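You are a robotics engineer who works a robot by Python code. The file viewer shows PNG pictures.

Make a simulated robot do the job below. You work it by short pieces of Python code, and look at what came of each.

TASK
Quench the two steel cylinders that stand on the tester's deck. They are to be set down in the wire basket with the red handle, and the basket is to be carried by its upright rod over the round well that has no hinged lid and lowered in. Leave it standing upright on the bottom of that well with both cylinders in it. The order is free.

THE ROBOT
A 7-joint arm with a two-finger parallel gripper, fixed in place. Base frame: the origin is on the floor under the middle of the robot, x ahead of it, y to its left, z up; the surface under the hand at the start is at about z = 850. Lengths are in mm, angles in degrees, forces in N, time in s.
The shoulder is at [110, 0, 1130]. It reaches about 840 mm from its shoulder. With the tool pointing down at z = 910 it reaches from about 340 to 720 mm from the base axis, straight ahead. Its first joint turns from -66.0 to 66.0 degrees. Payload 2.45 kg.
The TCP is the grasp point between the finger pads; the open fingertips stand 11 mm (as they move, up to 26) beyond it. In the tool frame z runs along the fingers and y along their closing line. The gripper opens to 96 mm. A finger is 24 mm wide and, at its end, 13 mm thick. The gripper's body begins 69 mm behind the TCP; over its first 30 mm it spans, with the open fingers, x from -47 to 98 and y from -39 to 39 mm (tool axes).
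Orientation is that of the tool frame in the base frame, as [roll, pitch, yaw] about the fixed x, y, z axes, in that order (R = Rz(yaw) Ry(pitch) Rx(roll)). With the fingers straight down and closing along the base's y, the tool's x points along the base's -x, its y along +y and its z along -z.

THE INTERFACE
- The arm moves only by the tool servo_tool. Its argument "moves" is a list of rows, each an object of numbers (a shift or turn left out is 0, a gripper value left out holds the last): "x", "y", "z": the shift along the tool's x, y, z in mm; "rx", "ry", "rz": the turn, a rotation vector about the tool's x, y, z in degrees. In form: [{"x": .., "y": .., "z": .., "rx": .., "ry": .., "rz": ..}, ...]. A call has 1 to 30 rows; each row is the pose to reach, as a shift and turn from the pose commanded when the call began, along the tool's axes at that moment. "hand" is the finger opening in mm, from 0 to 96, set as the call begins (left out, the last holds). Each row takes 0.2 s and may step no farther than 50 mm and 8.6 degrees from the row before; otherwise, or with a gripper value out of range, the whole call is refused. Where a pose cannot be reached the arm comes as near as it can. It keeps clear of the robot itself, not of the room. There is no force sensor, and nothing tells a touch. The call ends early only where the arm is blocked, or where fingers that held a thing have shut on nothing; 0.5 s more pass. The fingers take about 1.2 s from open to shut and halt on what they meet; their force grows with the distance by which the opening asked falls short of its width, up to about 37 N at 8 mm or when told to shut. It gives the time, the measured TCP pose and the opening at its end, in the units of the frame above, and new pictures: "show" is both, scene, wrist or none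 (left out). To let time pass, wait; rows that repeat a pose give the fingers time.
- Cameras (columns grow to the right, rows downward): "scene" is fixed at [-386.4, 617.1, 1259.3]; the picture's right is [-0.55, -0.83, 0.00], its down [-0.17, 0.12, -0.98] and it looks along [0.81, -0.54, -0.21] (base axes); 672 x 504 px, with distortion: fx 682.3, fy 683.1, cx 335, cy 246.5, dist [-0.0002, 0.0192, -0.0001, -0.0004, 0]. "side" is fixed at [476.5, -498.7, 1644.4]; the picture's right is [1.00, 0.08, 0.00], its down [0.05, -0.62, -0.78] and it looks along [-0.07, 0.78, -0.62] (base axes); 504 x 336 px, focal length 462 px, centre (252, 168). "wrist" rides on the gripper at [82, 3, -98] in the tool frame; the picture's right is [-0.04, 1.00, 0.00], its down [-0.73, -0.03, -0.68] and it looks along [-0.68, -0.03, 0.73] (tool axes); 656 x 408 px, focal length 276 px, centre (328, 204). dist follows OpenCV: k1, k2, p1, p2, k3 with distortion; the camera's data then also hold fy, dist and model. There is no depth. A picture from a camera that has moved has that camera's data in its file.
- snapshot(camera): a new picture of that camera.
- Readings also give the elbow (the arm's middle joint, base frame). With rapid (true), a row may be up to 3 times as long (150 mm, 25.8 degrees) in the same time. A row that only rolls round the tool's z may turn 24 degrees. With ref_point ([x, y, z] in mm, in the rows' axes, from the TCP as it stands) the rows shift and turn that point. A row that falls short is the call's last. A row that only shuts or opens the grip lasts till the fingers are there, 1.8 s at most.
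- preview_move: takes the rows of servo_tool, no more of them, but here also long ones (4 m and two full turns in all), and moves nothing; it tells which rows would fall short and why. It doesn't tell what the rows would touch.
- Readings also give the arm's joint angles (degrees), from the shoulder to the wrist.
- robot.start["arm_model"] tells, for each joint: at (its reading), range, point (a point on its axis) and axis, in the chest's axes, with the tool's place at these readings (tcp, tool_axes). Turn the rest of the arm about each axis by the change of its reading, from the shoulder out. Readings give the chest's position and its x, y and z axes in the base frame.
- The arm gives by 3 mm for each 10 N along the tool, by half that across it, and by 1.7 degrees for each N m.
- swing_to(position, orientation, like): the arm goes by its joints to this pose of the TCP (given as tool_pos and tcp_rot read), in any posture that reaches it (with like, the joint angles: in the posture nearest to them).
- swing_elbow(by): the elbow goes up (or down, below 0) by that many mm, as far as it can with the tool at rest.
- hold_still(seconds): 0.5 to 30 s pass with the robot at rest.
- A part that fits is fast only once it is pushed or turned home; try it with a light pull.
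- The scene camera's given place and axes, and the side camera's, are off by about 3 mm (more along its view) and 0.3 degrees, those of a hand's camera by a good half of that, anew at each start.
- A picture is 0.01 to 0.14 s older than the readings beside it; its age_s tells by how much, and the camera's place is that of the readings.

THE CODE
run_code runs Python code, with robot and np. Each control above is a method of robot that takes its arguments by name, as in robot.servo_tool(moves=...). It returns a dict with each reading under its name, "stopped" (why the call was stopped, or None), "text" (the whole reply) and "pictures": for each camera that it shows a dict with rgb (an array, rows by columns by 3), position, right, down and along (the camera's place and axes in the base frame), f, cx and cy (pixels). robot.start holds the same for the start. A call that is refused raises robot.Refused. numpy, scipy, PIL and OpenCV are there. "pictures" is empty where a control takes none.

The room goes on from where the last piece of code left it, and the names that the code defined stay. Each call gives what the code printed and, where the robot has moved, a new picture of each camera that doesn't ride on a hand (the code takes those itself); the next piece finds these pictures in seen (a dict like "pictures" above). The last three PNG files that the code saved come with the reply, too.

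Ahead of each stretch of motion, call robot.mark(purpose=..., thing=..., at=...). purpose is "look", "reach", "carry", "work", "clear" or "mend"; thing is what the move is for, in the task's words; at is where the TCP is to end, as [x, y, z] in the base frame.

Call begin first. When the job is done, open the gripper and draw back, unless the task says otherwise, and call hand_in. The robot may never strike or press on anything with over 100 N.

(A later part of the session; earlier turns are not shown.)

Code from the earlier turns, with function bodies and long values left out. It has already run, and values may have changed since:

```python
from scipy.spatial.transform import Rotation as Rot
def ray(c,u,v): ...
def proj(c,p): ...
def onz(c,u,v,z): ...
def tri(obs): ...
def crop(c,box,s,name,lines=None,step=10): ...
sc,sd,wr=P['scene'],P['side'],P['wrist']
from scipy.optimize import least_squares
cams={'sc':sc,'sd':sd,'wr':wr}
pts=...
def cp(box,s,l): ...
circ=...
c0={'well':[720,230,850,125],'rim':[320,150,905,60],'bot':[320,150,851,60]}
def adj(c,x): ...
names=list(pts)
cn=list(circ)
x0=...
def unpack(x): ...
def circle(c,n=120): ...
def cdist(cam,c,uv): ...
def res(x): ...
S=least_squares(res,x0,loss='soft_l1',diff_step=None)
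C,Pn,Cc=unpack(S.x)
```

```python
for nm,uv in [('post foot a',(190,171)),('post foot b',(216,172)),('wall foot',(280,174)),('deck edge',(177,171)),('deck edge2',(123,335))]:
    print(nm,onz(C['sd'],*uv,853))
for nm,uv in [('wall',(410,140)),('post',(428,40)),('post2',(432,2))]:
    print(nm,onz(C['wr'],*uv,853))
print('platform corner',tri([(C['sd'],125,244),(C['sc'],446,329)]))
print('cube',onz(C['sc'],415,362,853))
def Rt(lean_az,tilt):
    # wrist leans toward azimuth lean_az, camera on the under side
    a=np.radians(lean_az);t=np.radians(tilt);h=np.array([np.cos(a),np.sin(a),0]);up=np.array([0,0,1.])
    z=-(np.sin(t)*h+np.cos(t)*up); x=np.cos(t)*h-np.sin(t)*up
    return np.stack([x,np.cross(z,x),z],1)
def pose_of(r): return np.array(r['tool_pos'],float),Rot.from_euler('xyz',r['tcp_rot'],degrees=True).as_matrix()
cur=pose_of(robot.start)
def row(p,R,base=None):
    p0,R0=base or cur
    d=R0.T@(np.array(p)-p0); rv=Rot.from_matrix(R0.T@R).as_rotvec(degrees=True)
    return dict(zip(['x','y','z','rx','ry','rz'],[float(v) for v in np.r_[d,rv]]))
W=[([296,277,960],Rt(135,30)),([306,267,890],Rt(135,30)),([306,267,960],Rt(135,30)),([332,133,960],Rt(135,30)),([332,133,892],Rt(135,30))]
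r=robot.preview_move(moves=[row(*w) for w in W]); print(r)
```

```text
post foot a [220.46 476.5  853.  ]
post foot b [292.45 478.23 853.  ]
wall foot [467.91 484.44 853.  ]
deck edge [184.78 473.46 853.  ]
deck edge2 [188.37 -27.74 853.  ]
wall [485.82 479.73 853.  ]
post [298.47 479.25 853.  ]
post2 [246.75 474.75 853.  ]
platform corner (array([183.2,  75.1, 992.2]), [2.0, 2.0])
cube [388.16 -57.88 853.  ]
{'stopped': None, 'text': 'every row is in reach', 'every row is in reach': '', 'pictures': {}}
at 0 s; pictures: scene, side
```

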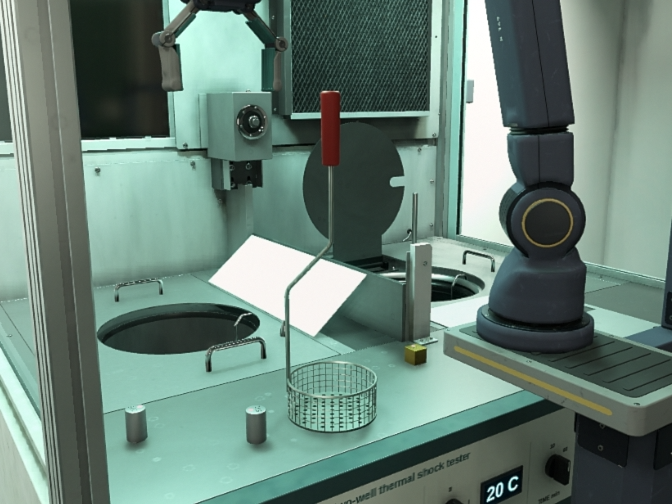

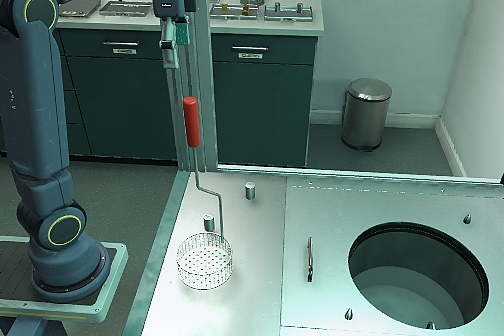

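```python
M=robot.start['arm_model']; CH=np.array(robot.start['chest position'])
q0=np.array(M['at']); AX=np.array(M['axis']); AX/=np.linalg.norm(AX,axis=1)[:,None]; PT=np.array(M['point']); RG=np.array(M['range'])
def fk(q):
    R=np.eye(3);t=np.zeros(3);J=[];A=[]
    for i in range(7):
        J.append(R@PT[i]+t+CH);A.append(R@AX[i])
        Ri=Rot.from_rotvec(AX[i]*np.radians(q[i]-q0[i])).as_matrix()
        t=t+R@(PT[i]-Ri@PT[i]);R=R@Ri
    return R@np.array(M['tcp'])+t+CH,R@np.array(M['tool_axes']).T,np.array(J),np.array(A)
def ik(p,R,q,fix=None):
    q=np.array(q,float)
    for it in range(60):
        pp,RR,J,A=fk(q)
        e=np.r_[(p-pp)/200,Rot.from_matrix(R@RR.T).as_rotvec()]
        if np.linalg.norm(e)<1e-4: break
        Jm=np.vstack([np.cross(A,pp-J).T/200,A.T])
        if fix is not None: Jm[:,fix]=0
        for k in range(3):
            dq=np.degrees(Jm.T@np.linalg.solve(Jm@Jm.T+1e-4*np.eye(6),e))
            bad=((q+dq<RG[:,0])&(q<=RG[:,0]+1e-6))|((q+dq>RG[:,1])&(q>=RG[:,1]-1e-6))
            if not bad.any(): break
            Jm[:,bad]=0
        dq*=min(1,10/max(abs(dq).max(),1e-9))
        q=np.clip(q+dq,RG[:,0],RG[:,1])
    return q,np.linalg.norm(e)
def seg(a,b,n=30): return np.linspace(a,b,n)
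ROD=np.vstack([seg([349,196.6,890],[349,196.6,1022]),seg([349,196.6,1022],[317.4,148,1083]),seg([317.4,148,1083],[317.4,148,1270])])
def clear(q):
    p,R,J,A=fk(q)
    d=lambda S: round(float(np.linalg.norm(S[:,None]-ROD[None],axis=2).min()))
    L=(ROD-p)@R
    box=lambda lo,hi: round(float(np.linalg.norm(np.maximum(0,np.maximum(lo-L,L-hi)),axis=1).min()))
    return dict(up=d(seg(J[1],J[3])),fore=d(np.vstack([seg(J[3],J[4]),seg(J[4],J[5])])),wrist=d(seg(J[5],p-99*R[:,2])),body=box(np.array([-47,-39,-130]),np.array([98,39,-69])),fing=box(np.array([-14,-48,-69]),np.array([14,48,-15])))
for az,tl in [(135,30),(135,35),(150,30),(150,35),(120,30)]:
  for off in (-21,21):
    p=np.array([317.3+off*np.cos(np.radians(az)),148+off*np.sin(np.radians(az)),892]);R=Rt(az,tl)
    q,e=ik(p,R,q0); print(az,tl,off,q.round(),round(e,3),fk(q)[2][3].round(),clear(q))
    for j1 in(-64,-30,0):
        qq=q.copy();qq[0]=j1;qq,e=ik(p,R,qq,0);print('     ',qq.round(),round(e,3),fk(qq)[2][3].round(),clear(qq))
```

```text
135 30 -21 [-60.  36.  -5. 141. -72.  28. 172.] 0.0 [ 218.  182. 1375.] {'up': 133, 'fore': 86, 'wrist': 59, 'body': 11, 'fing': 9}
      [-64.  36.  -9. 141. -70.  26. 170.] 0.0 [ 207.  189. 1374.] {'up': 141, 'fore': 86, 'wrist': 59, 'body': 11, 'fing': 9}
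      [-30.  38.  26. 139. -78.  46. 172.] 0.048 [ 294.  120. 1367.] {'up': 92, 'fore': 27, 'wrist': 52, 'body': 5, 'fing': 4}
      [  0.  58.  60. 139. -88.  75. 172.] 0.087 [ 391.   23. 1289.] {'up': 131, 'fore': 7, 'wrist': 46, 'body': 4, 'fing': 1}
135 30 21 [-63.  36.   1. 139. -64.  32. 172.] 0.0 [ 205.  190. 1374.] {'up': 142, 'fore': 123, 'wrist': 82, 'body': 18, 'fing': 10}
      [-64.  36.   0. 139. -63.  32. 171.] 0.0 [ 203.  191. 1374.] {'up': 144, 'fore': 124, 'wrist': 82, 'body': 18, 'fing': 10}
      [-30.  41.  35. 136. -72.  52. 172.] 0.081 [ 301.  128. 1358.] {'up': 80, 'fore': 37, 'wrist': 70, 'body': 7, 'fing': 3}
      [  0.  70.  70. 136. -87.  88. 172.] 0.157 [ 416.   25. 1232.] {'up': 131, 'fore': 19, 'wrist': 57, 'body': 0, 'fing': 0}
135 35 -21 [-64.  38.  -6. 139. -69.  32. 172.] 0.015 [ 210.  197. 1366.] {'up': 137, 'fore': 100, 'wrist': 60, 'body': 9, 'fing': 7}
      [-64.  38.  -6. 139. -69.  32. 172.] 0.015 [ 210.  197. 1366.] {'up': 137, 'fore': 100, 'wrist': 60, 'body': 9, 'fing': 7}
      [-30.  41.  29. 137. -77.  53. 172.] 0.082 [ 303.  126. 1357.] {'up': 80, 'fore': 27, 'wrist': 50, 'body': 0, 'fing': 0}
      [  0.  64.  63. 137. -90.  86. 172.] 0.126 [ 406.   24. 1258.] {'up': 131, 'fore': 14, 'wrist': 44, 'body': 0, 'fing': 0}
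135 35 21 [-64.  39.   3. 136. -62.  39. 172.] 0.02 [ 206.  200. 1365.] {'up': 140, 'fore': 131, 'wrist': 85, 'body': 18, 'fing': 9}
      [-64.  39.   3. 136. -62.  39. 172.] 0.02 [ 206.  200. 1365.] {'up': 140, 'fore': 131, 'wrist': 85, 'body': 18, 'fing': 9}
      [-30.  44.  37. 134. -72.  59. 172.] 0.118 [ 310.  134. 1346.] {'up': 67, 'fore': 34, 'wrist': 71, 'body': 4, 'fing': 2}
      [  0.  92.  79. 133. -97. 115. 172.] 0.187 [ 432.   26. 1116.] {'up': 131, 'fore': 23, 'wrist': 62, 'body': 0, 'fing': 0}
150 30 -21 [   1.   64.   63.  145. -102.   84.  172.] 0.0 [ 407.   18. 1258.] {'up': 136, 'fore': 15, 'wrist': 66, 'body': 11, 'fing': 10}
      [-64.  35.  -9. 144. -86.  24. 172.] 0.039 [ 205.  183. 1379.] {'up': 144, 'fore': 86, 'wrist': 61, 'body': 5, 'fing': 5}
      [-30.  38.  27. 144. -92.  45. 172.] 0.043 [ 292.  119. 1370.] {'up': 95, 'fore': 30, 'wrist': 60, 'body': 4, 'fing': 5}
      [   0.   62.   61.  145. -101.   81.  172.] 0.005 [ 401.   23. 1269.] {'up': 131, 'fore': 14, 'wrist': 65, 'body': 10, 'fing': 9}
150 30 21 [-64.  34.   1. 143. -78.  30. 172.] 0.044 [ 199.  184. 1380.] {'up': 149, 'fore': 124, 'wrist': 89, 'body': 21, 'fing': 20}
      [-64.  34.   1. 143. -78.  30. 172.] 0.044 [ 199.  184. 1380.] {'up': 149, 'fore': 124, 'wrist': 89, 'body': 21, 'fing': 20}
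      [-30.  40.  37. 143. -84.  51. 172.] 0.077 [ 297.  127. 1361.] {'up': 84, 'fore': 41, 'wrist': 84, 'body': 16, 'fing': 17}
      [   0.   92.   78.  144. -104.  115.  172.] 0.048 [ 432.   26. 1111.] {'up': 131, 'fore': 5, 'wrist': 91, 'body': 23, 'fing': 22}
150 35 -21 [   4.   82.   70.  145. -107.  107.  172.] 0.0 [ 431.    4. 1168.] {'up': 146, 'fore': 15, 'wrist': 70, 'body': 19, 'fing': 10}
      [-64.  37.  -6. 142. -83.  31. 172.] 0.064 [ 206.  191. 1373.] {'up': 141, 'fore': 100, 'wrist': 61, 'body': 9, 'fing': 3}
      [-30.  41.  30. 142. -90.  52. 172.] 0.077 [ 301.  125. 1359.] {'up': 82, 'fore': 29, 'wrist': 59, 'body': 7, 'fing': 2}
      [   0.   71.   65.  144. -103.   95.  172.] 0.032 [ 419.   24. 1221.] {'up': 132, 'fore': 9, 'wrist': 65, 'body': 14, 'fing': 6}
150 35 21 [-64.  36.   4. 142. -75.  37. 172.] 0.071 [ 202.  192. 1373.] {'up': 145, 'fore': 131, 'wrist': 92, 'body': 24, 'fing': 20}
      [-64.  36.   4. 142. -75.  37. 172.] 0.071 [ 202.  192. 1373.] {'up': 145, 'fore': 131, 'wrist': 92, 'body': 24, 'fing': 20}
      [-30.  44.  39. 141. -83.  59. 172.] 0.114 [ 307.  133. 1349.] {'up': 70, 'fore': 37, 'wrist': 85, 'body': 17, 'fing': 16}
      [   0.   91.   76.  144. -105.  115.  172.] 0.074 [ 432.   26. 1119.] {'up': 131, 'fore': 6, 'wrist': 88, 'body': 20, 'fing': 15}
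120 30 -21 [-56.  37.  -2. 136. -55.  32. 167.] 0.0 [ 231.  177. 1372.] {'up': 123, 'fore': 82, 'wrist': 52, 'body': 13, 'fing': 4}
      [-64.  37. -11. 136. -48.  28. 161.] 0.0 [ 210.  192. 1370.] {'up': 138, 'fore': 82, 'wrist': 52, 'body': 13, 'fing': 4}
      [-30.  39.  25. 135. -65.  46. 172.] 0.056 [ 297.  120. 1365.] {'up': 90, 'fore': 24, 'wrist': 43, 'body': 4, 'fing': 4}
      [  0.  53.  56. 134. -76.  68. 172.] 0.152 [ 377.   22. 1312.] {'up': 131, 'fore': 23, 'wrist': 23, 'body': 0, 'fing': 13}
120 30 21 [-60.  38.   1. 132. -48.  37. 167.] 0.0 [ 219.  190. 1368.] {'up': 131, 'fore': 113, 'wrist': 68, 'body': 13, 'fing': 4}
      [-64.  38.  -3. 132. -44.  35. 164.] 0.0 [ 207.  196. 1368.] {'up': 139, 'fore': 121, 'wrist': 68, 'body': 13, 'fing': 4}
      [-30.  42.  32. 130. -60.  52. 172.] 0.087 [ 304.  128. 1354.] {'up': 77, 'fore': 34, 'wrist': 56, 'body': 0, 'fing': 0}
      [  0.  60.  64. 130. -75.  76. 172.] 0.223 [ 396.   24. 1280.] {'up': 130, 'fore': 34, 'wrist': 33, 'body': 0, 'fing': 0}
at 0 s; pictures: none, as the robot has not moved
```

```python
BC=np.array([317.3,148.0]); AWAY=-np.array([32,48.6])/58.2
def hv(az): return np.array([np.cos(np.radians(az)),np.sin(np.radians(az))])
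def clear(q):
    p,R,J,A=fk(q)
    d=lambda S: round(float(np.linalg.norm(S[:,None]-ROD[None],axis=2).min()))
    L=(ROD-p)@R
    box=lambda lo,hi: round(float(np.linalg.norm(np.maximum(0,np.maximum(lo-L,L-hi)),axis=1).min()))
    return dict(up=d(seg(J[1],J[3])),fore=d(np.vstack([seg(J[3],J[4]),seg(J[4],J[5])])),wrist=d(seg(J[5],p-99*R[:,2])),body=box(np.array([-47,-39,-130]),np.array([98,39,-69])),fing=box(np.array([-14,-39,-69]),np.array([14,39,-15])))
for az,tl in [(125,30),(130,30),(135,30),(130,25),(135,25),(140,25),(130,35)]:
  R=Rt(az,tl); q=q0
  for nm,p in [('pick',[306,267,890])]+[((off,z),np.r_[BC+off*hv(az)+8*hv(az+90),z]) for off,z in[(45,955),(20,930),(20,892),(-12,892)]]:
    q,e=ik(np.array(p,float),R,q); print(az,tl,nm,q.round(),round(e,3),fk(q)[2][3].round(),clear(q))
print(tri([(C['sc'],167,38),(C['wr'],516,229.5)]),tri([(C['sc'],281,43),(C['wr'],145,239.5)]))
```

```text
125 30 pick [-64.  44.   7. 114. -41.  48. 159.] 0.0 [ 215.  220. 1342.] {'up': 130, 'fore': 141, 'wrist': 132, 'body': 76, 'fing': 78}
125 30 (45, 955) [-61.  25.   7. 134. -40.  46. 158.] 0.0 [ 185.  142. 1411.] {'up': 172, 'fore': 129, 'wrist': 91, 'body': 25, 'fing': 30}
125 30 (20, 930) [-60.  29.   3. 137. -47.  40. 161.] 0.0 [ 198.  156. 1399.] {'up': 157, 'fore': 114, 'wrist': 75, 'body': 14, 'fing': 23}
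125 30 (20, 892) [-63.  37.   0. 136. -53.  34. 169.] 0.0 [ 209.  191. 1371.] {'up': 139, 'fore': 120, 'wrist': 78, 'body': 23, 'fing': 23}
125 30 (-12, 892) [-60.  36.  -4. 139. -58.  30. 169.] 0.0 [ 217.  184. 1373.] {'up': 134, 'fore': 94, 'wrist': 64, 'body': 14, 'fing': 23}
130 30 pick [-64.  44.   8. 116. -45.  47. 159.] 0.0 [ 213.  218. 1345.] {'up': 131, 'fore': 142, 'wrist': 132, 'body': 75, 'fing': 77}
130 30 (45, 955) [-61.  24.   8. 137. -44.  45. 158.] 0.0 [ 182.  138. 1414.] {'up': 175, 'fore': 132, 'wrist': 94, 'body': 28, 'fing': 34}
130 30 (20, 930) [-60.  28.   4. 139. -52.  38. 162.] 0.0 [ 196.  153. 1401.] {'up': 160, 'fore': 116, 'wrist': 78, 'body': 17, 'fing': 25}
130 30 (20, 892) [-63.  36.   1. 138. -59.  33. 171.] 0.0 [ 206.  190. 1373.] {'up': 142, 'fore': 122, 'wrist': 83, 'body': 25, 'fing': 25}
130 30 (-12, 892) [-61.  36.  -4. 140. -65.  29. 172.] 0.0 [ 215.  183. 1375.] {'up': 136, 'fore': 95, 'wrist': 67, 'body': 14, 'fing': 25}
135 30 pick [-64.  43.   8. 118. -49.  46. 158.] 0.0 [ 211.  216. 1347.] {'up': 133, 'fore': 143, 'wrist': 131, 'body': 74, 'fing': 76}
135 30 (45, 955) [-62.  23.   9. 139. -48.  43. 158.] 0.0 [ 178.  134. 1416.] {'up': 180, 'fore': 135, 'wrist': 96, 'body': 32, 'fing': 38}
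135 30 (20, 930) [-61.  27.   4. 141. -56.  37. 163.] 0.0 [ 193.  151. 1404.] {'up': 163, 'fore': 118, 'wrist': 81, 'body': 20, 'fing': 26}
135 30 (20, 892) [-64.  36.   0. 140. -64.  32. 172.] 0.008 [ 202.  189. 1375.] {'up': 145, 'fore': 124, 'wrist': 86, 'body': 25, 'fing': 25}
135 30 (-12, 892) [-64.  36.  -7. 142. -69.  27. 172.] 0.005 [ 205.  187. 1375.] {'up': 143, 'fore': 96, 'wrist': 69, 'body': 14, 'fing': 25}
130 25 pick [-64.  41.   5. 118. -40.  41. 154.] 0.0 [ 210.  210. 1354.] {'up': 135, 'fore': 140, 'wrist': 124, 'body': 68, 'fing': 75}
130 25 (45, 955) [-61.  21.   5. 138. -40.  39. 151.] 0.0 [ 177.  126. 1420.] {'up': 183, 'fore': 123, 'wrist': 87, 'body': 22, 'fing': 33}
130 25 (20, 930) [-60.  26.   0. 140. -48.  32. 155.] 0.0 [ 192.  143. 1409.] {'up': 167, 'fore': 107, 'wrist': 71, 'body': 10, 'fing': 25}
130 25 (20, 892) [-64.  34.  -4. 140. -56.  26. 165.] 0.0 [ 201.  182. 1381.] {'up': 148, 'fore': 111, 'wrist': 78, 'body': 23, 'fing': 25}
130 25 (-12, 892) [-62.  34.  -9. 142. -61.  22. 165.] 0.0 [ 210.  176. 1382.] {'up': 142, 'fore': 80, 'wrist': 61, 'body': 16, 'fing': 25}
135 25 pick [-64.  41.   5. 120. -44.  39. 153.] 0.0 [ 209.  208. 1356.] {'up': 136, 'fore': 141, 'wrist': 124, 'body': 67, 'fing': 74}
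135 25 (45, 955) [-61.  20.   5. 141. -44.  38. 151.] 0.0 [ 174.  121. 1423.] {'up': 186, 'fore': 126, 'wrist': 89, 'body': 25, 'fing': 37}
135 25 (20, 930) [-61.  25.   0. 142. -53.  31. 156.] 0.0 [ 189.  140. 1411.] {'up': 170, 'fore': 109, 'wrist': 74, 'body': 13, 'fing': 26}
135 25 (20, 892) [-64.  34.  -3. 142. -63.  25. 168.] 0.0 [ 200.  180. 1383.] {'up': 149, 'fore': 112, 'wrist': 82, 'body': 26, 'fing': 26}
135 25 (-12, 892) [-62.  34.  -8. 143. -70.  21. 169.] 0.0 [ 210.  175. 1383.] {'up': 142, 'fore': 80, 'wrist': 63, 'body': 16, 'fing': 26}
140 25 pick [-64.  40.   6. 121. -48.  38. 153.] 0.0 [ 208.  206. 1359.] {'up': 137, 'fore': 141, 'wrist': 123, 'body': 65, 'fing': 72}
140 25 (45, 955) [-61.  19.   6. 143. -48.  36. 151.] 0.0 [ 170.  117. 1426.] {'up': 190, 'fore': 129, 'wrist': 91, 'body': 28, 'fing': 41}
140 25 (20, 930) [-61.  24.   1. 144. -58.  30. 157.] 0.0 [ 187.  137. 1413.] {'up': 172, 'fore': 111, 'wrist': 76, 'body': 16, 'fing': 27}
140 25 (20, 892) [-64.  33.  -3. 144. -71.  24. 172.] 0.0 [ 199.  179. 1384.] {'up': 150, 'fore': 112, 'wrist': 86, 'body': 27, 'fing': 27}
140 25 (-12, 892) [-63.  34. -10. 144. -78.  20. 172.] 0.0 [ 206.  177. 1383.] {'up': 145, 'fore': 80, 'wrist': 65, 'body': 15, 'fing': 27}
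130 35 pick [-64.  46.  10. 114. -48.  53. 162.] 0.0 [ 216.  227. 1334.] {'up': 129, 'fore': 143, 'wrist': 139, 'body': 83, 'fing': 79}
130 35 (45, 955) [-61.  27.  11. 135. -47.  50. 163.] 0.0 [ 187.  151. 1405.] {'up': 168, 'fore': 139, 'wrist': 101, 'body': 35, 'fing': 35}
130 35 (20, 930) [-60.  31.   7. 137. -54.  44. 167.] 0.0 [ 201.  166. 1393.] {'up': 153, 'fore': 124, 'wrist': 85, 'body': 22, 'fing': 25}
130 35 (20, 892) [-64.  39.   3. 136. -57.  39. 172.] 0.016 [ 207.  200. 1364.] {'up': 139, 'fore': 130, 'wrist': 85, 'body': 23, 'fing': 23}
130 35 (-12, 892) [-64.  38.  -4. 138. -62.  34. 172.] 0.012 [ 209.  198. 1366.] {'up': 138, 'fore': 109, 'wrist': 68, 'body': 17, 'fing': 23}
(array([ 248.4,  375.5, 1316.7]), [0.6, 0.6]) (array([ 249.3,  252.9, 1316.8]), [0.0, 0.0])
at 0 s; pictures: none, as the robot has not moved
```

```python
from scipy.spatial.transform import Slerp
last=robot.start; cmd=pose_of(robot.start)
def path(W,step=40,rstep=7,blend=20,n=None,start=None):
    W=[start or cmd]+[(np.array(p,float),R) for p,R in W]
    Ps=np.array([w[0] for w in W]);Rs=Rot.from_matrix([w[1] for w in W])
    ds=[max(np.linalg.norm(Ps[i+1]-Ps[i]),np.degrees((Rs[i].inv()*Rs[i+1]).magnitude())*step/rstep,1e-3) for i in range(len(W)-1)]
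    s=np.r_[0,np.cumsum(ds)];L=s[-1];sl=Slerp(s,Rs)
    n=n or max(3,int(np.ceil(L/step))+2)
    w=np.ones(n); w[0]=w[-1]=.35
    if n>4: w[1]=w[-2]=.7
    out=[]
    for u in np.minimum(np.cumsum(w)/w.sum()*L,L):
        b=min(blend,u,L-u);us=np.clip(np.linspace(u-b,u+b,21),0,L)
        out.append((np.array([np.interp(us,s,Ps[:,k]).mean() for k in range(3)]),sl(us).mean().as_matrix()))
    return out
def check(T,verbose=True):
    q=np.array(last['joint angles'])
    for p,R in T:
        q,e=ik(p,R,q)
        if verbose: print(p.round(),q.round(),round(e,3),clear(q))
    t=robot.preview_move(moves=[row(p,R,cmd) for p,R in T])['text'];print(t);return t.startswith('every row')
def go(T,hand=None,show='wrist'):
    global last,cmd
    kw={} if hand is None else {'hand':hand}
    last=robot.servo_tool(moves=[row(p,R,cmd) for p,R in T],show=show,**kw)
    print(last['text']); m=pose_of(last)
    print('err',m[0]-T[-1][0],Rot.from_matrix(m[1]@T[-1][1].T).as_rotvec(degrees=True))
    cmd=T[-1] if not last['stopped'] else m
    return last
def snap(c):
    p=robot.snapshot(camera=c)['pictures'][c]
    return adj(p,S.x[0:6]) if c=='scene' else adj(p,S.x[6:12]) if c=='side' else p
R1=Rt(130,28); g1=np.r_[Pn['cn'][:2]+4*hv(130),889]
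pre=g1-55*R1[:,2]
T=path([(pre,R1)])
if check(T):
    robot.mark(purpose='reach',thing='nearer steel cylinder',at=g1.tolist())
    go(T,hand=52)
    w1=snap('wrist');s1=snap('scene');d1=snap('side')
    L=[circle([*Pn['cn'],12.5]),circle([*Pn['cn'][:2],852,12.5])]
    crop(w1,(130,20,530,330),3,'a.png',L,20);crop(s1,(130,150,400,470),4,'b.png',None,20);crop(d1,(110,50,290,300),5,'c.png',None,20)
```

```text
[ 262.  313. 1264.] [-50.   4.  16.  85.  -2.  91.  68.] 0.0 {'up': 232, 'fore': 242, 'wrist': 198, 'body': 141, 'fing': 133}
[ 264.  311. 1238.] [-50.   4.  16.  91.  -4.  86.  73.] 0.0 {'up': 234, 'fore': 231, 'wrist': 188, 'body': 129, 'fing': 131}
[ 267.  308. 1201.] [-52.   5.  17.  97.  -8.  79.  81.] 0.0 {'up': 232, 'fore': 214, 'wrist': 179, 'body': 119, 'fing': 129}
[ 270.  306. 1163.] [-53.   6.  17. 103. -12.  73.  90.] 0.0 {'up': 228, 'fore': 199, 'wrist': 178, 'body': 116, 'fing': 127}
[ 273.  303. 1126.] [-55.   9.  17. 108. -16.  68. 100.] 0.0 {'up': 220, 'fore': 185, 'wrist': 179, 'body': 115, 'fing': 126}
[ 275.  300. 1089.] [-57.  13.  16. 111. -21.  64. 110.] 0.0 {'up': 209, 'fore': 175, 'wrist': 181, 'body': 114, 'fing': 125}
[ 278.  298. 1051.] [-59.  18.  15. 114. -25.  60. 121.] 0.0 {'up': 195, 'fore': 168, 'wrist': 182, 'body': 115, 'fing': 113}
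[ 281.  295. 1014.] [-62.  23.  12. 115. -29.  57. 132.] 0.0 {'up': 180, 'fore': 164, 'wrist': 175, 'body': 112, 'fing': 108}
[284. 292. 977.] [-64.  29.  11. 115. -33.  54. 142.] 0.0 {'up': 165, 'fore': 162, 'wrist': 163, 'body': 105, 'fing': 107}
[286. 291. 951.] [-64.  34.  11. 114. -36.  54. 150.] 0.0 {'up': 152, 'fore': 157, 'wrist': 159, 'body': 102, 'fing': 106}
[287. 290. 938.] [-64.  37.  11. 114. -38.  54. 153.] 0.0 {'up': 146, 'fore': 154, 'wrist': 158, 'body': 102, 'fing': 106}
every row is in reach
t: 2.7
tool_pos: [287.2, 290.4, 937.0]
tcp_rot: [-180.0, 28.2, 129.7]
finger_gap: 52.4
joint angles: [-54.0, 38.8, 23.9, 113.9, -45.5, 58.5, 159.8]
elbow: [232.1, 185.3, 1364.3]
joints allow a turn about the tool's z of: [20.0, -350.0]
chest position: [109.9, -1.0, 1130.3]
chest axes: [[1.0, 0.0, 0.0], [0.0, 1.0, 0.0], [0.0, 0.0, 1.0]]
err [ 0.01  0.68 -0.56] [-0.15 -0.13 -0.3 ]
at 3 s; pictures: scene, side, a.png, b.png, c.png
```

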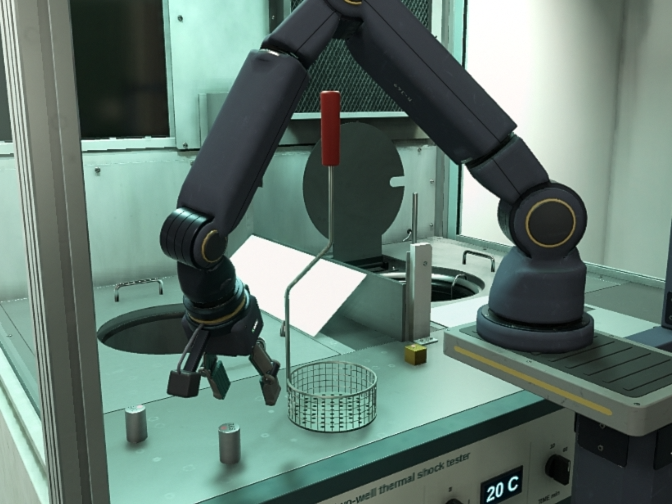

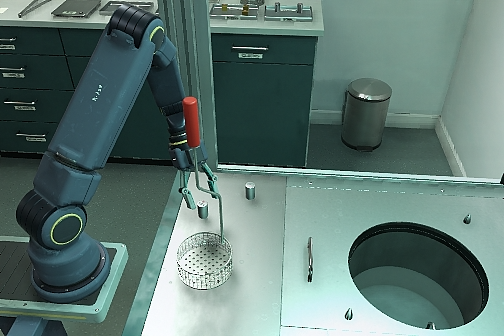

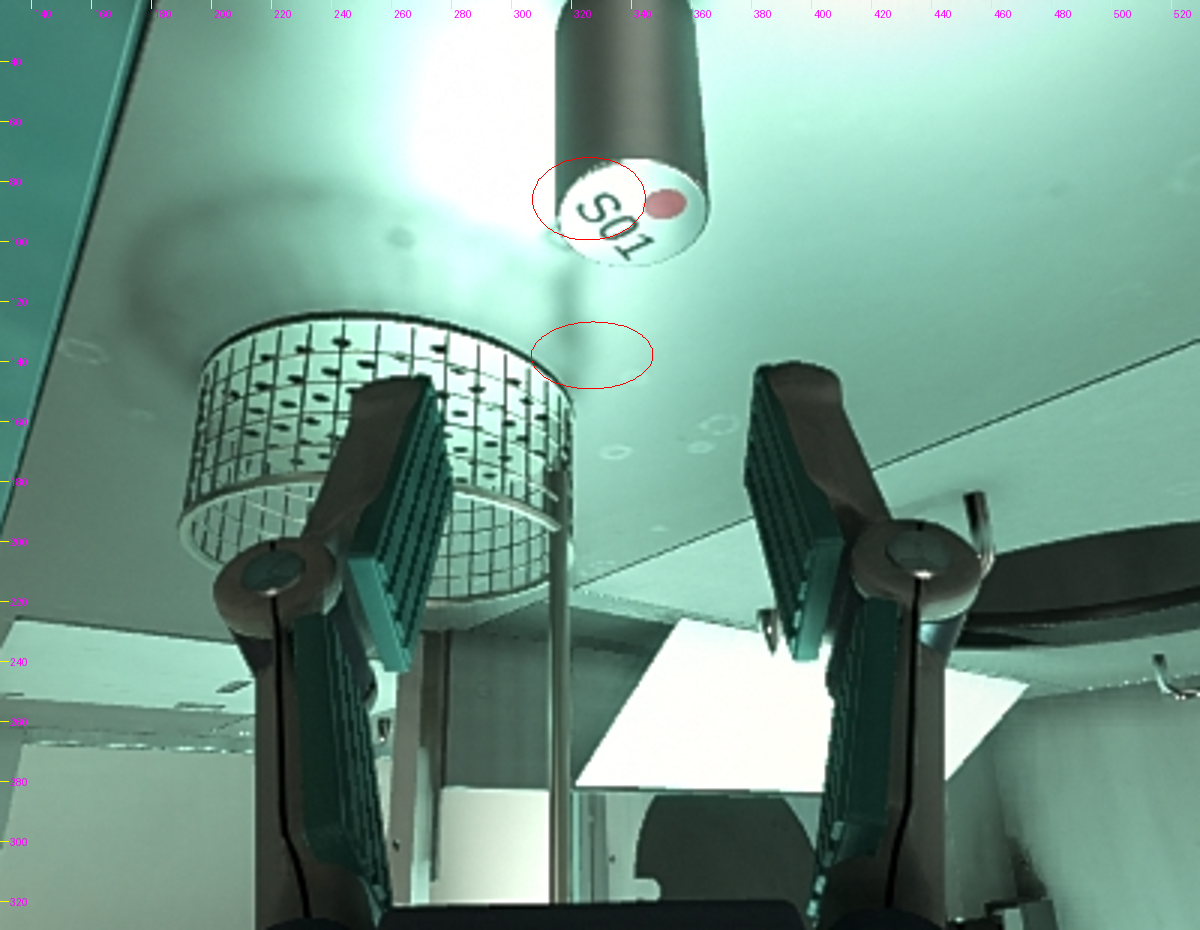

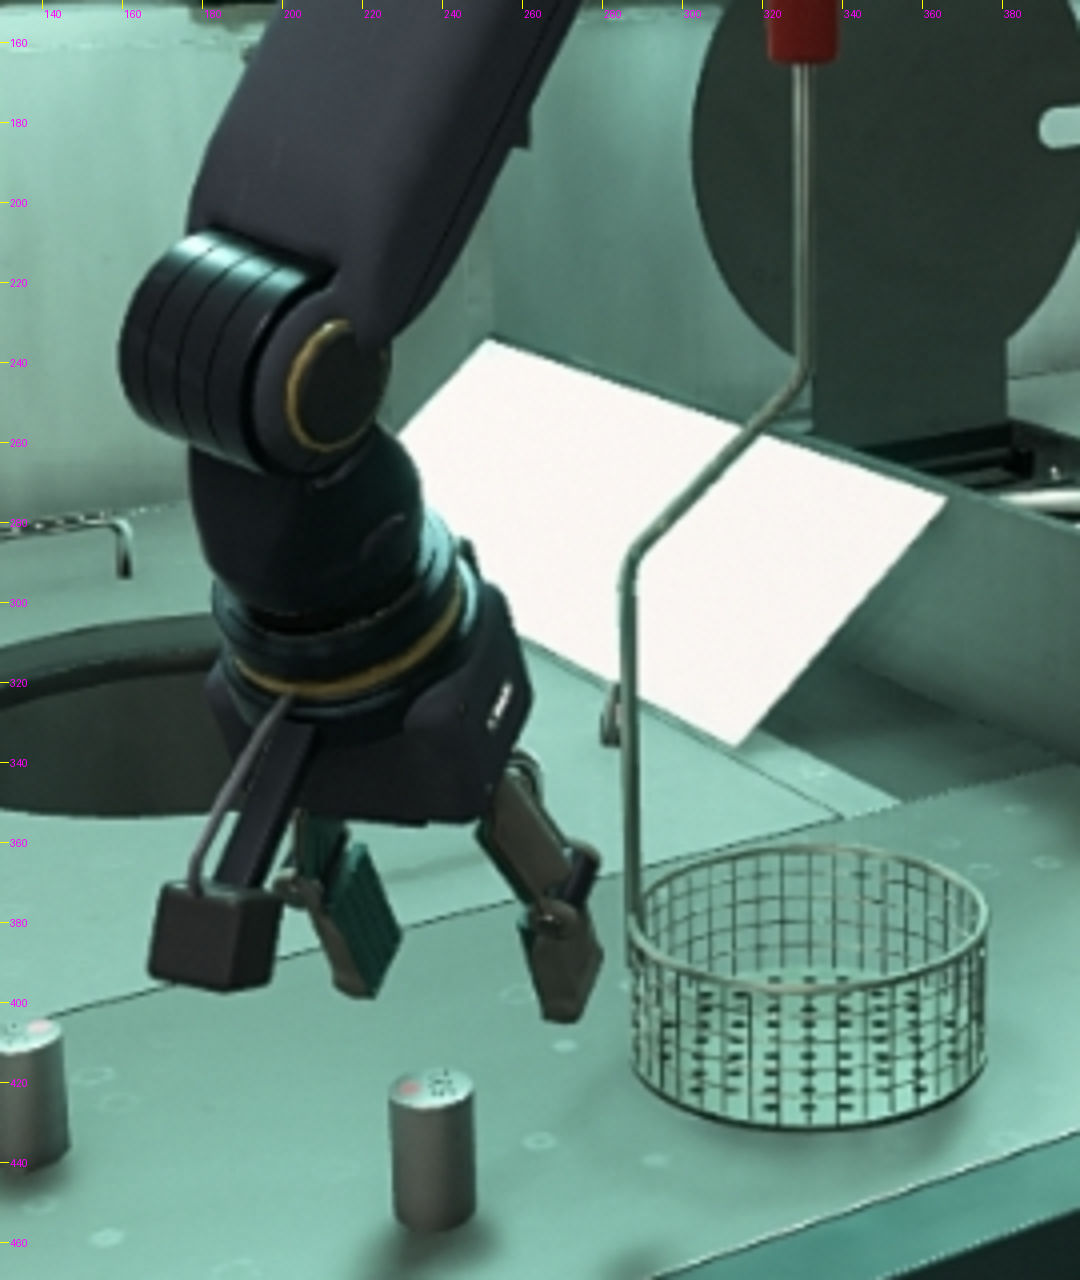

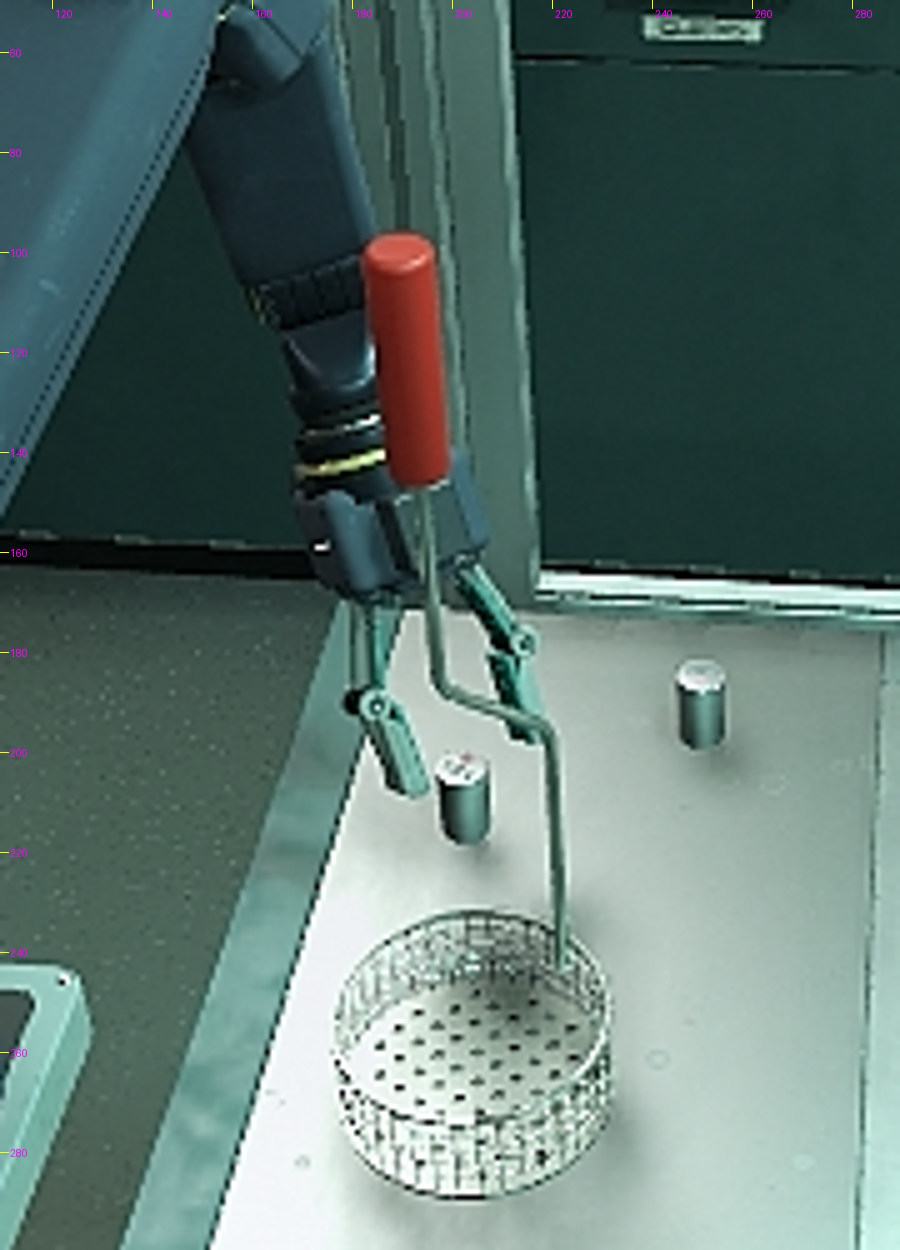

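```python
w1=snap('wrist');s1=snap('scene');d1=snap('side')
o=[(s1,*cp((130,150),4,[(432,1087)])[0]),(d1,*cp((110,50),5,[(463,770)])[0]),(w1,*cp((130,20),3,[(633,210)])[0])]
print(tri(o),tri(o[:2]),[onz(*k,892) for k in o])
c1=tri(o)[0]
L=[circle([*c1,12.5]),circle([*c1[:2],852,12.5]),circle([*Pn['cf'],12.5]),circle(Cc['rim']),circle(Cc['bot']),ROD,circle(Cc['well'])]
crop(w1,(130,0,530,330),3,'a.png',L,20);crop(s1,(110,300,440,480),4,'b.png',L,20);crop(d1,(160,150,290,300),7,'c.png',L,20)
```

```text
(array([285.5, 303.6, 894.3]), [2.4, 1.5, 2.0]) (array([286. , 302.1, 895.6]), [1.5, 1.5]) [array([290.41, 298.76, 892.  ]), array([285.78, 307.64, 892.  ]), array([285.68, 304.2 , 892.  ])]
at 3 s; pictures: a.png, b.png, c.png
```

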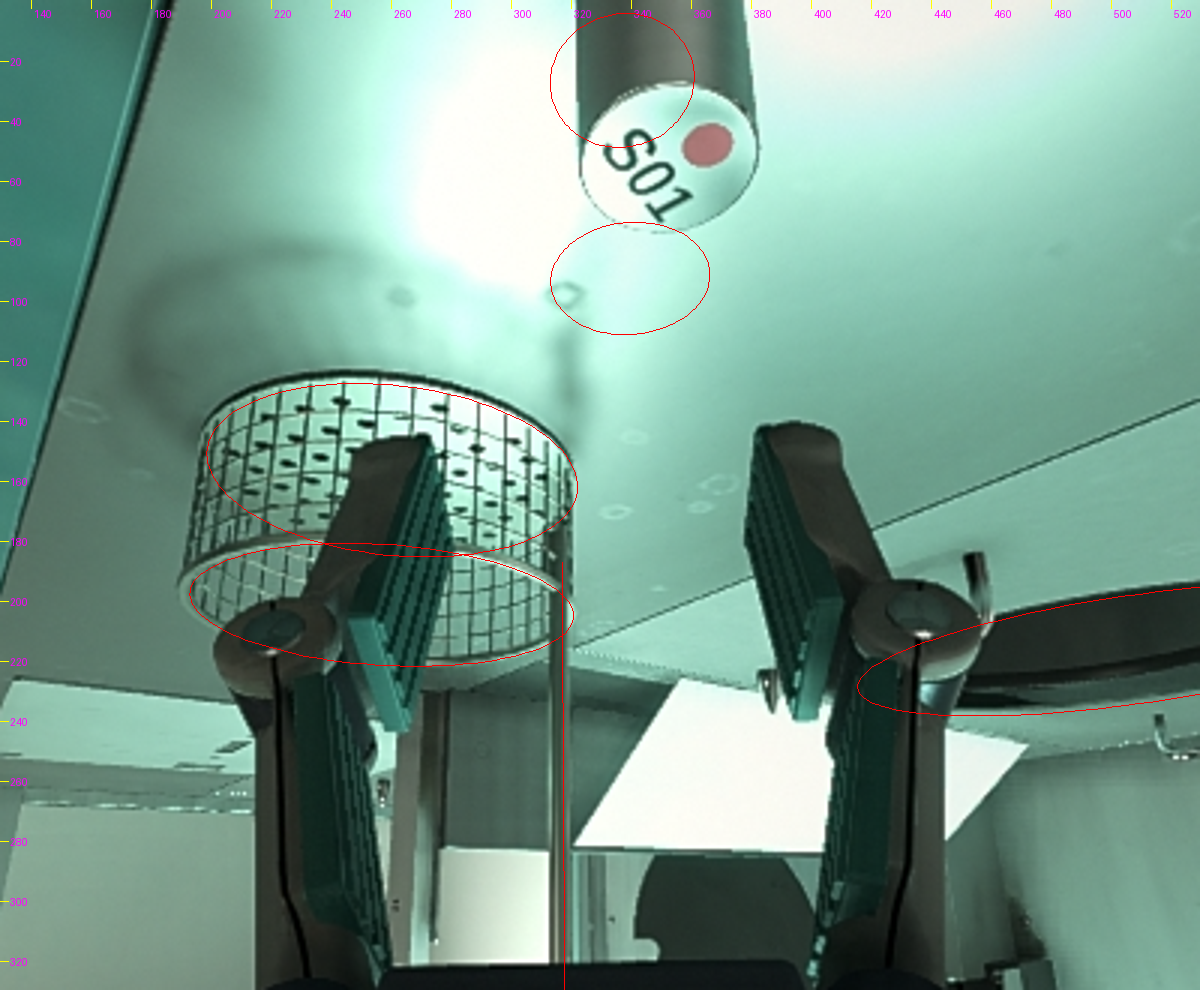

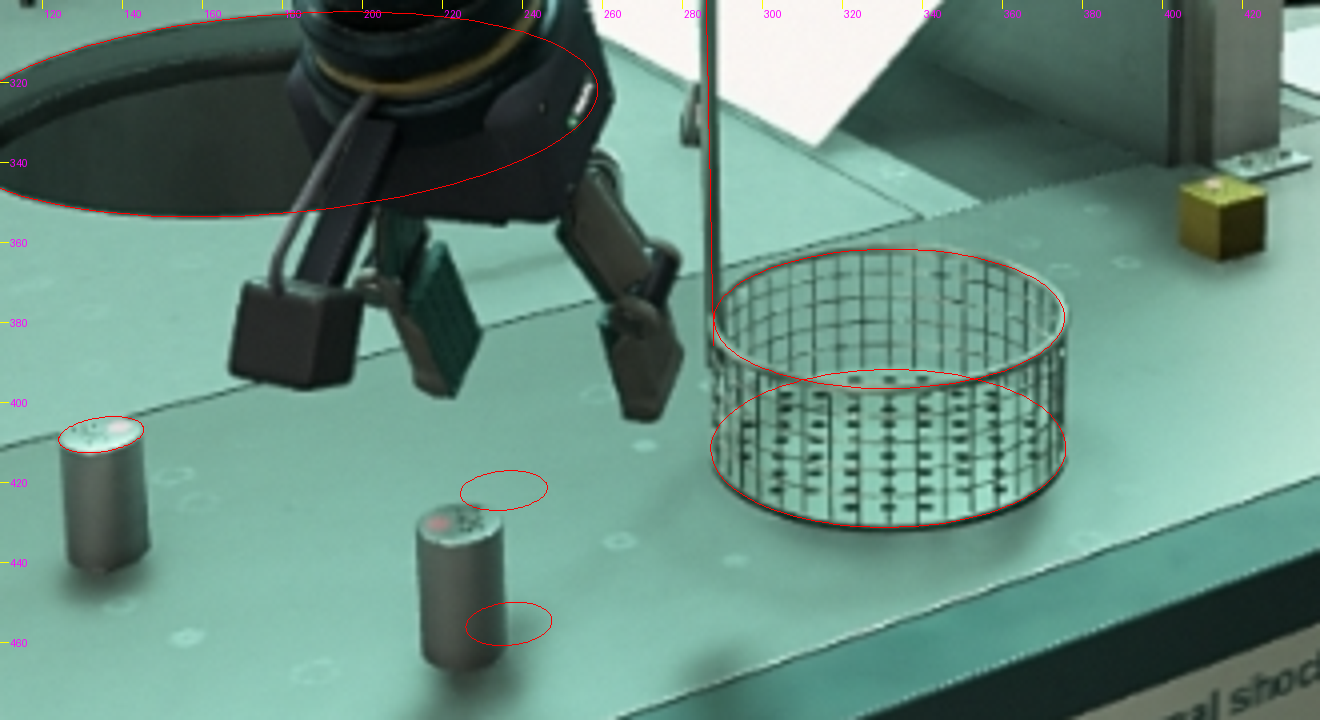

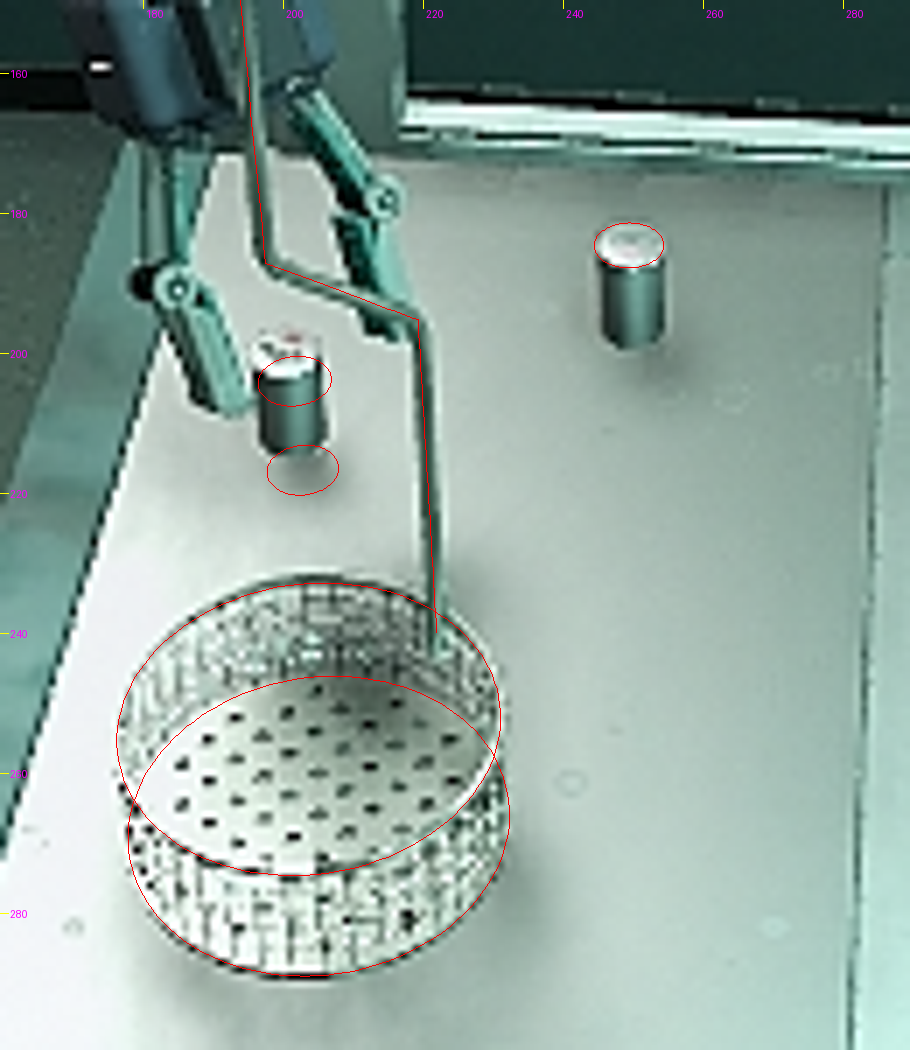

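```python
r=robot.hold_still(seconds=0.5);print(r['t'])
w2=snap('wrist');s2=snap('scene');d2=snap('side')
o=[(s2,*cp((110,300),4,[(460,524)])[0]),(d2,*cp((160,150),7,[(286,354)])[0]),(w2,*cp((130,0),3,[(669,158)])[0])]
print(tri(o),tri(o[:2]),[onz(*k,892) for k in o])
c1=tri(o)[0]
L=[circle([*c1,12.5]),circle([*c1[:2],852,12.5]),circle([*Pn['cf'],12.5]),circle(Cc['rim']),circle(Cc['bot']),ROD,circle(Cc['well'])]
crop(w2,(130,0,530,330),3,'a.png',L,20);crop(s2,(110,300,440,480),4,'b.png',L,20);crop(d2,(160,150,290,300),7,'c.png',L,20)
```

```text
3.5
(array([278.5, 321.2, 890.5]), [1.2, 0.6, 1.4]) (array([279.3, 320.4, 891.2]), [0.1, 0.1]) [array([278.  , 321.14, 892.  ]), array([279.49, 319.37, 892.  ]), array([275.95, 323.12, 892.  ])]
at 4 s; pictures: scene, side, a.png, b.png, c.png
```

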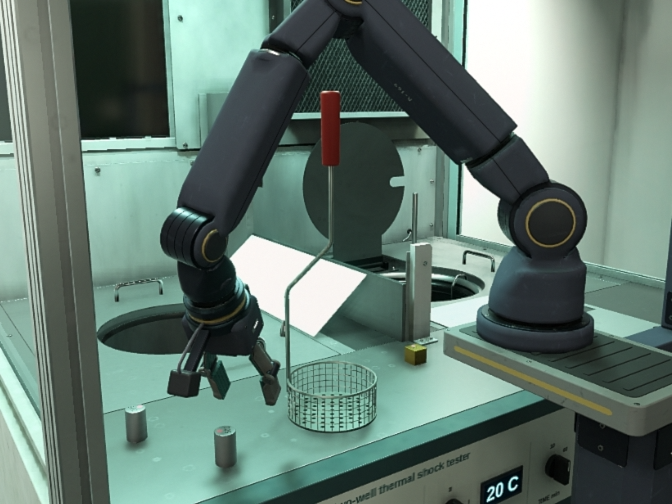

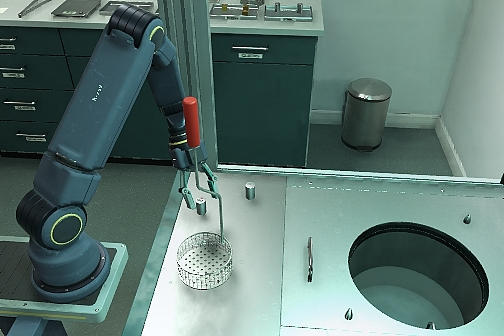

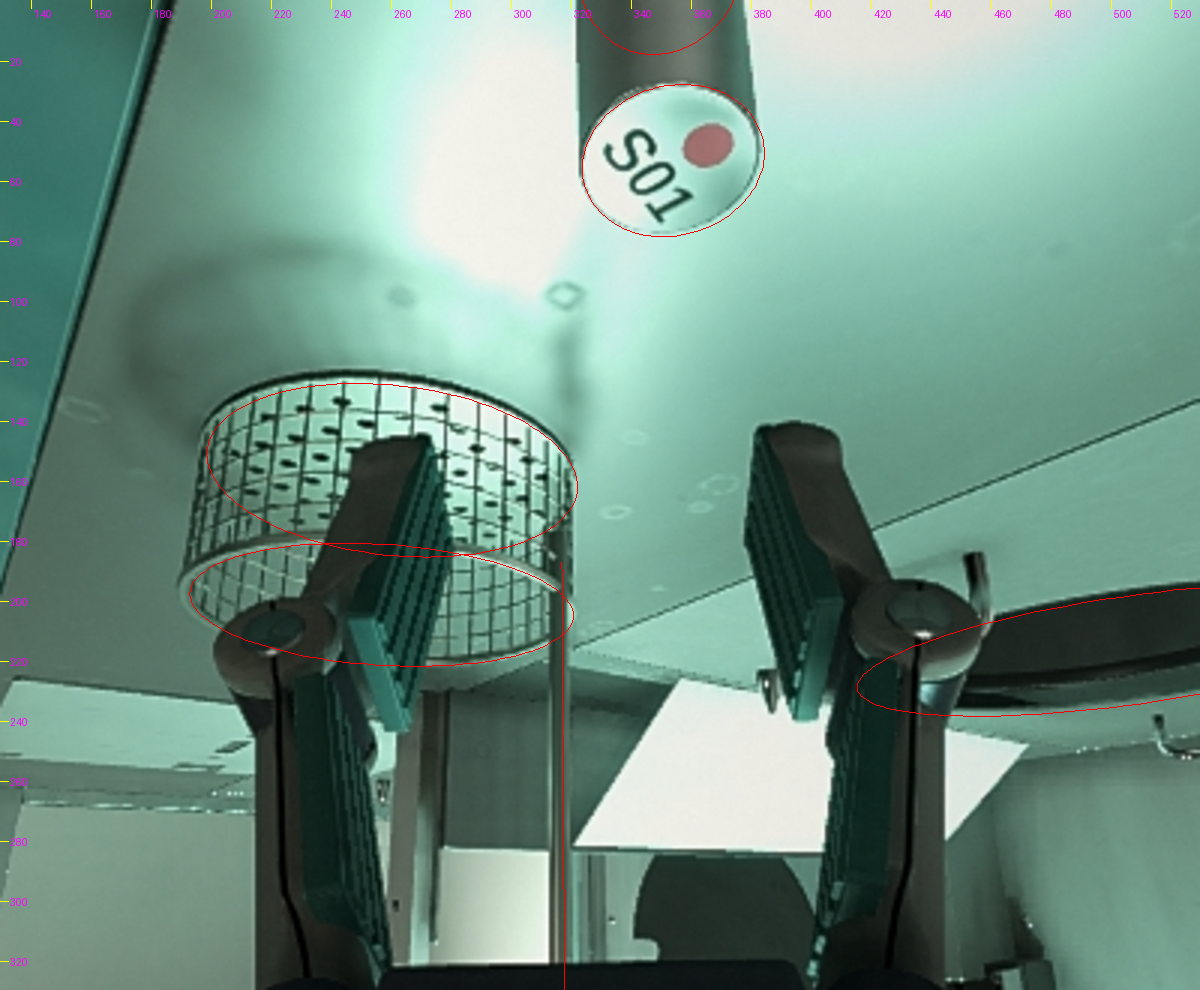

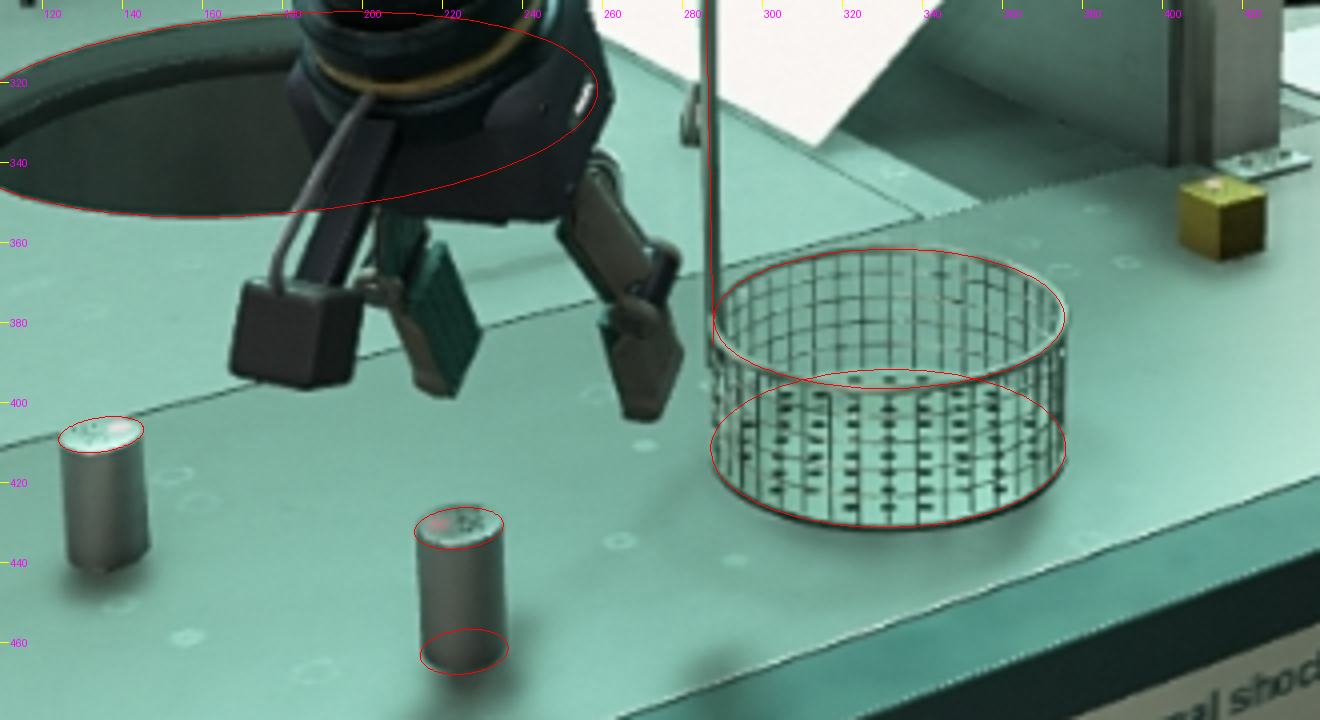

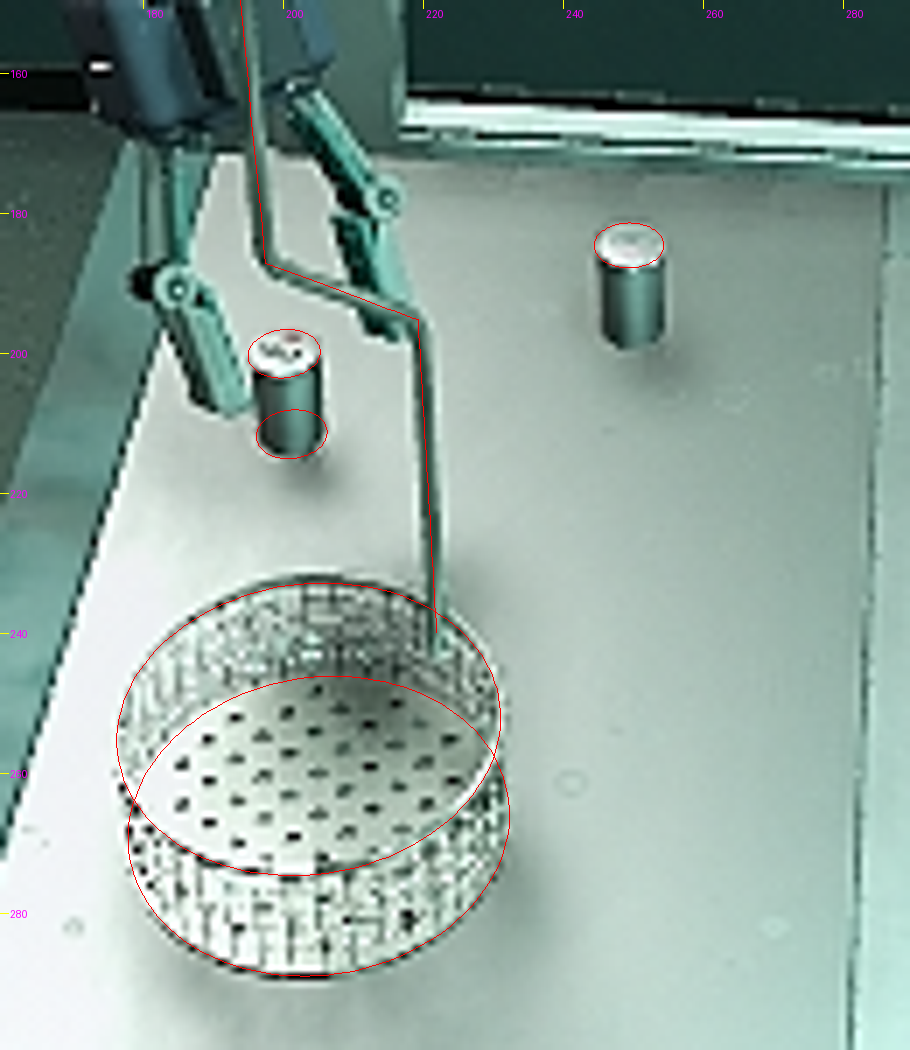

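```python
c1=np.array([278.2,321.0])
g1=np.r_[c1+4*hv(130),888]
T=path([(np.r_[g1[:2],924],R1),(g1,R1)],step=22,blend=12)
if check(T):
    robot.mark(purpose='reach',thing='nearer steel cylinder',at=g1.tolist())
    go(T)
    w1=snap('wrist');s1=snap('scene');d1=snap('side')
    L=[circle([*c1,891,12]),circle([*c1,851,12])]
    crop(w1,(130,20,530,330),3,'a.png',L,20);crop(s1,(100,250,400,500),4,'b.png',L,20)
```

```text
[285. 295. 935.] [-55.  40.  24. 113. -45.  59. 160.] 0.0 {'up': 119, 'fore': 128, 'wrist': 164, 'body': 108, 'fing': 111}
[281. 307. 931.] [-56.  42.  24. 110. -45.  60. 160.] 0.0 {'up': 117, 'fore': 129, 'wrist': 175, 'body': 119, 'fing': 122}
[277. 321. 923.] [-57.  44.  24. 107. -45.  61. 161.] 0.0 {'up': 116, 'fore': 129, 'wrist': 190, 'body': 132, 'fing': 136}
[276. 324. 907.] [-58.  47.  23. 106. -46.  59. 162.] 0.0 {'up': 114, 'fore': 127, 'wrist': 193, 'body': 136, 'fing': 139}
[276. 324. 894.] [-59.  48.  23. 106. -47.  58. 163.] 0.0 {'up': 113, 'fore': 126, 'wrist': 193, 'body': 136, 'fing': 139}
[276. 324. 888.] [-59.  49.  22. 106. -48.  58. 164.] 0.0 {'up': 113, 'fore': 126, 'wrist': 193, 'body': 136, 'fing': 139}
every row is in reach
t: 5.1
tool_pos: [274.6, 323.0, 890.5]
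tcp_rot: [180.0, 28.3, 130.0]
finger_gap: 52.4
joint angles: [-56.7, 49.8, 25.4, 106.0, -50.0, 59.6, 165.5]
elbow: [245.9, 228.4, 1317.0]
joints allow a turn about the tool's z of: [10.0, -350.0]
chest position: [109.9, -1.0, 1130.3]
chest axes: [[1.0, 0.0, 0.0], [0.0, 1.0, 0.0], [0.0, 0.0, 1.0]]
err [-1.03 -1.06  2.5 ] [-0.23 -0.19  0.  ]
at 5 s; pictures: scene, side, a.png, b.png
```

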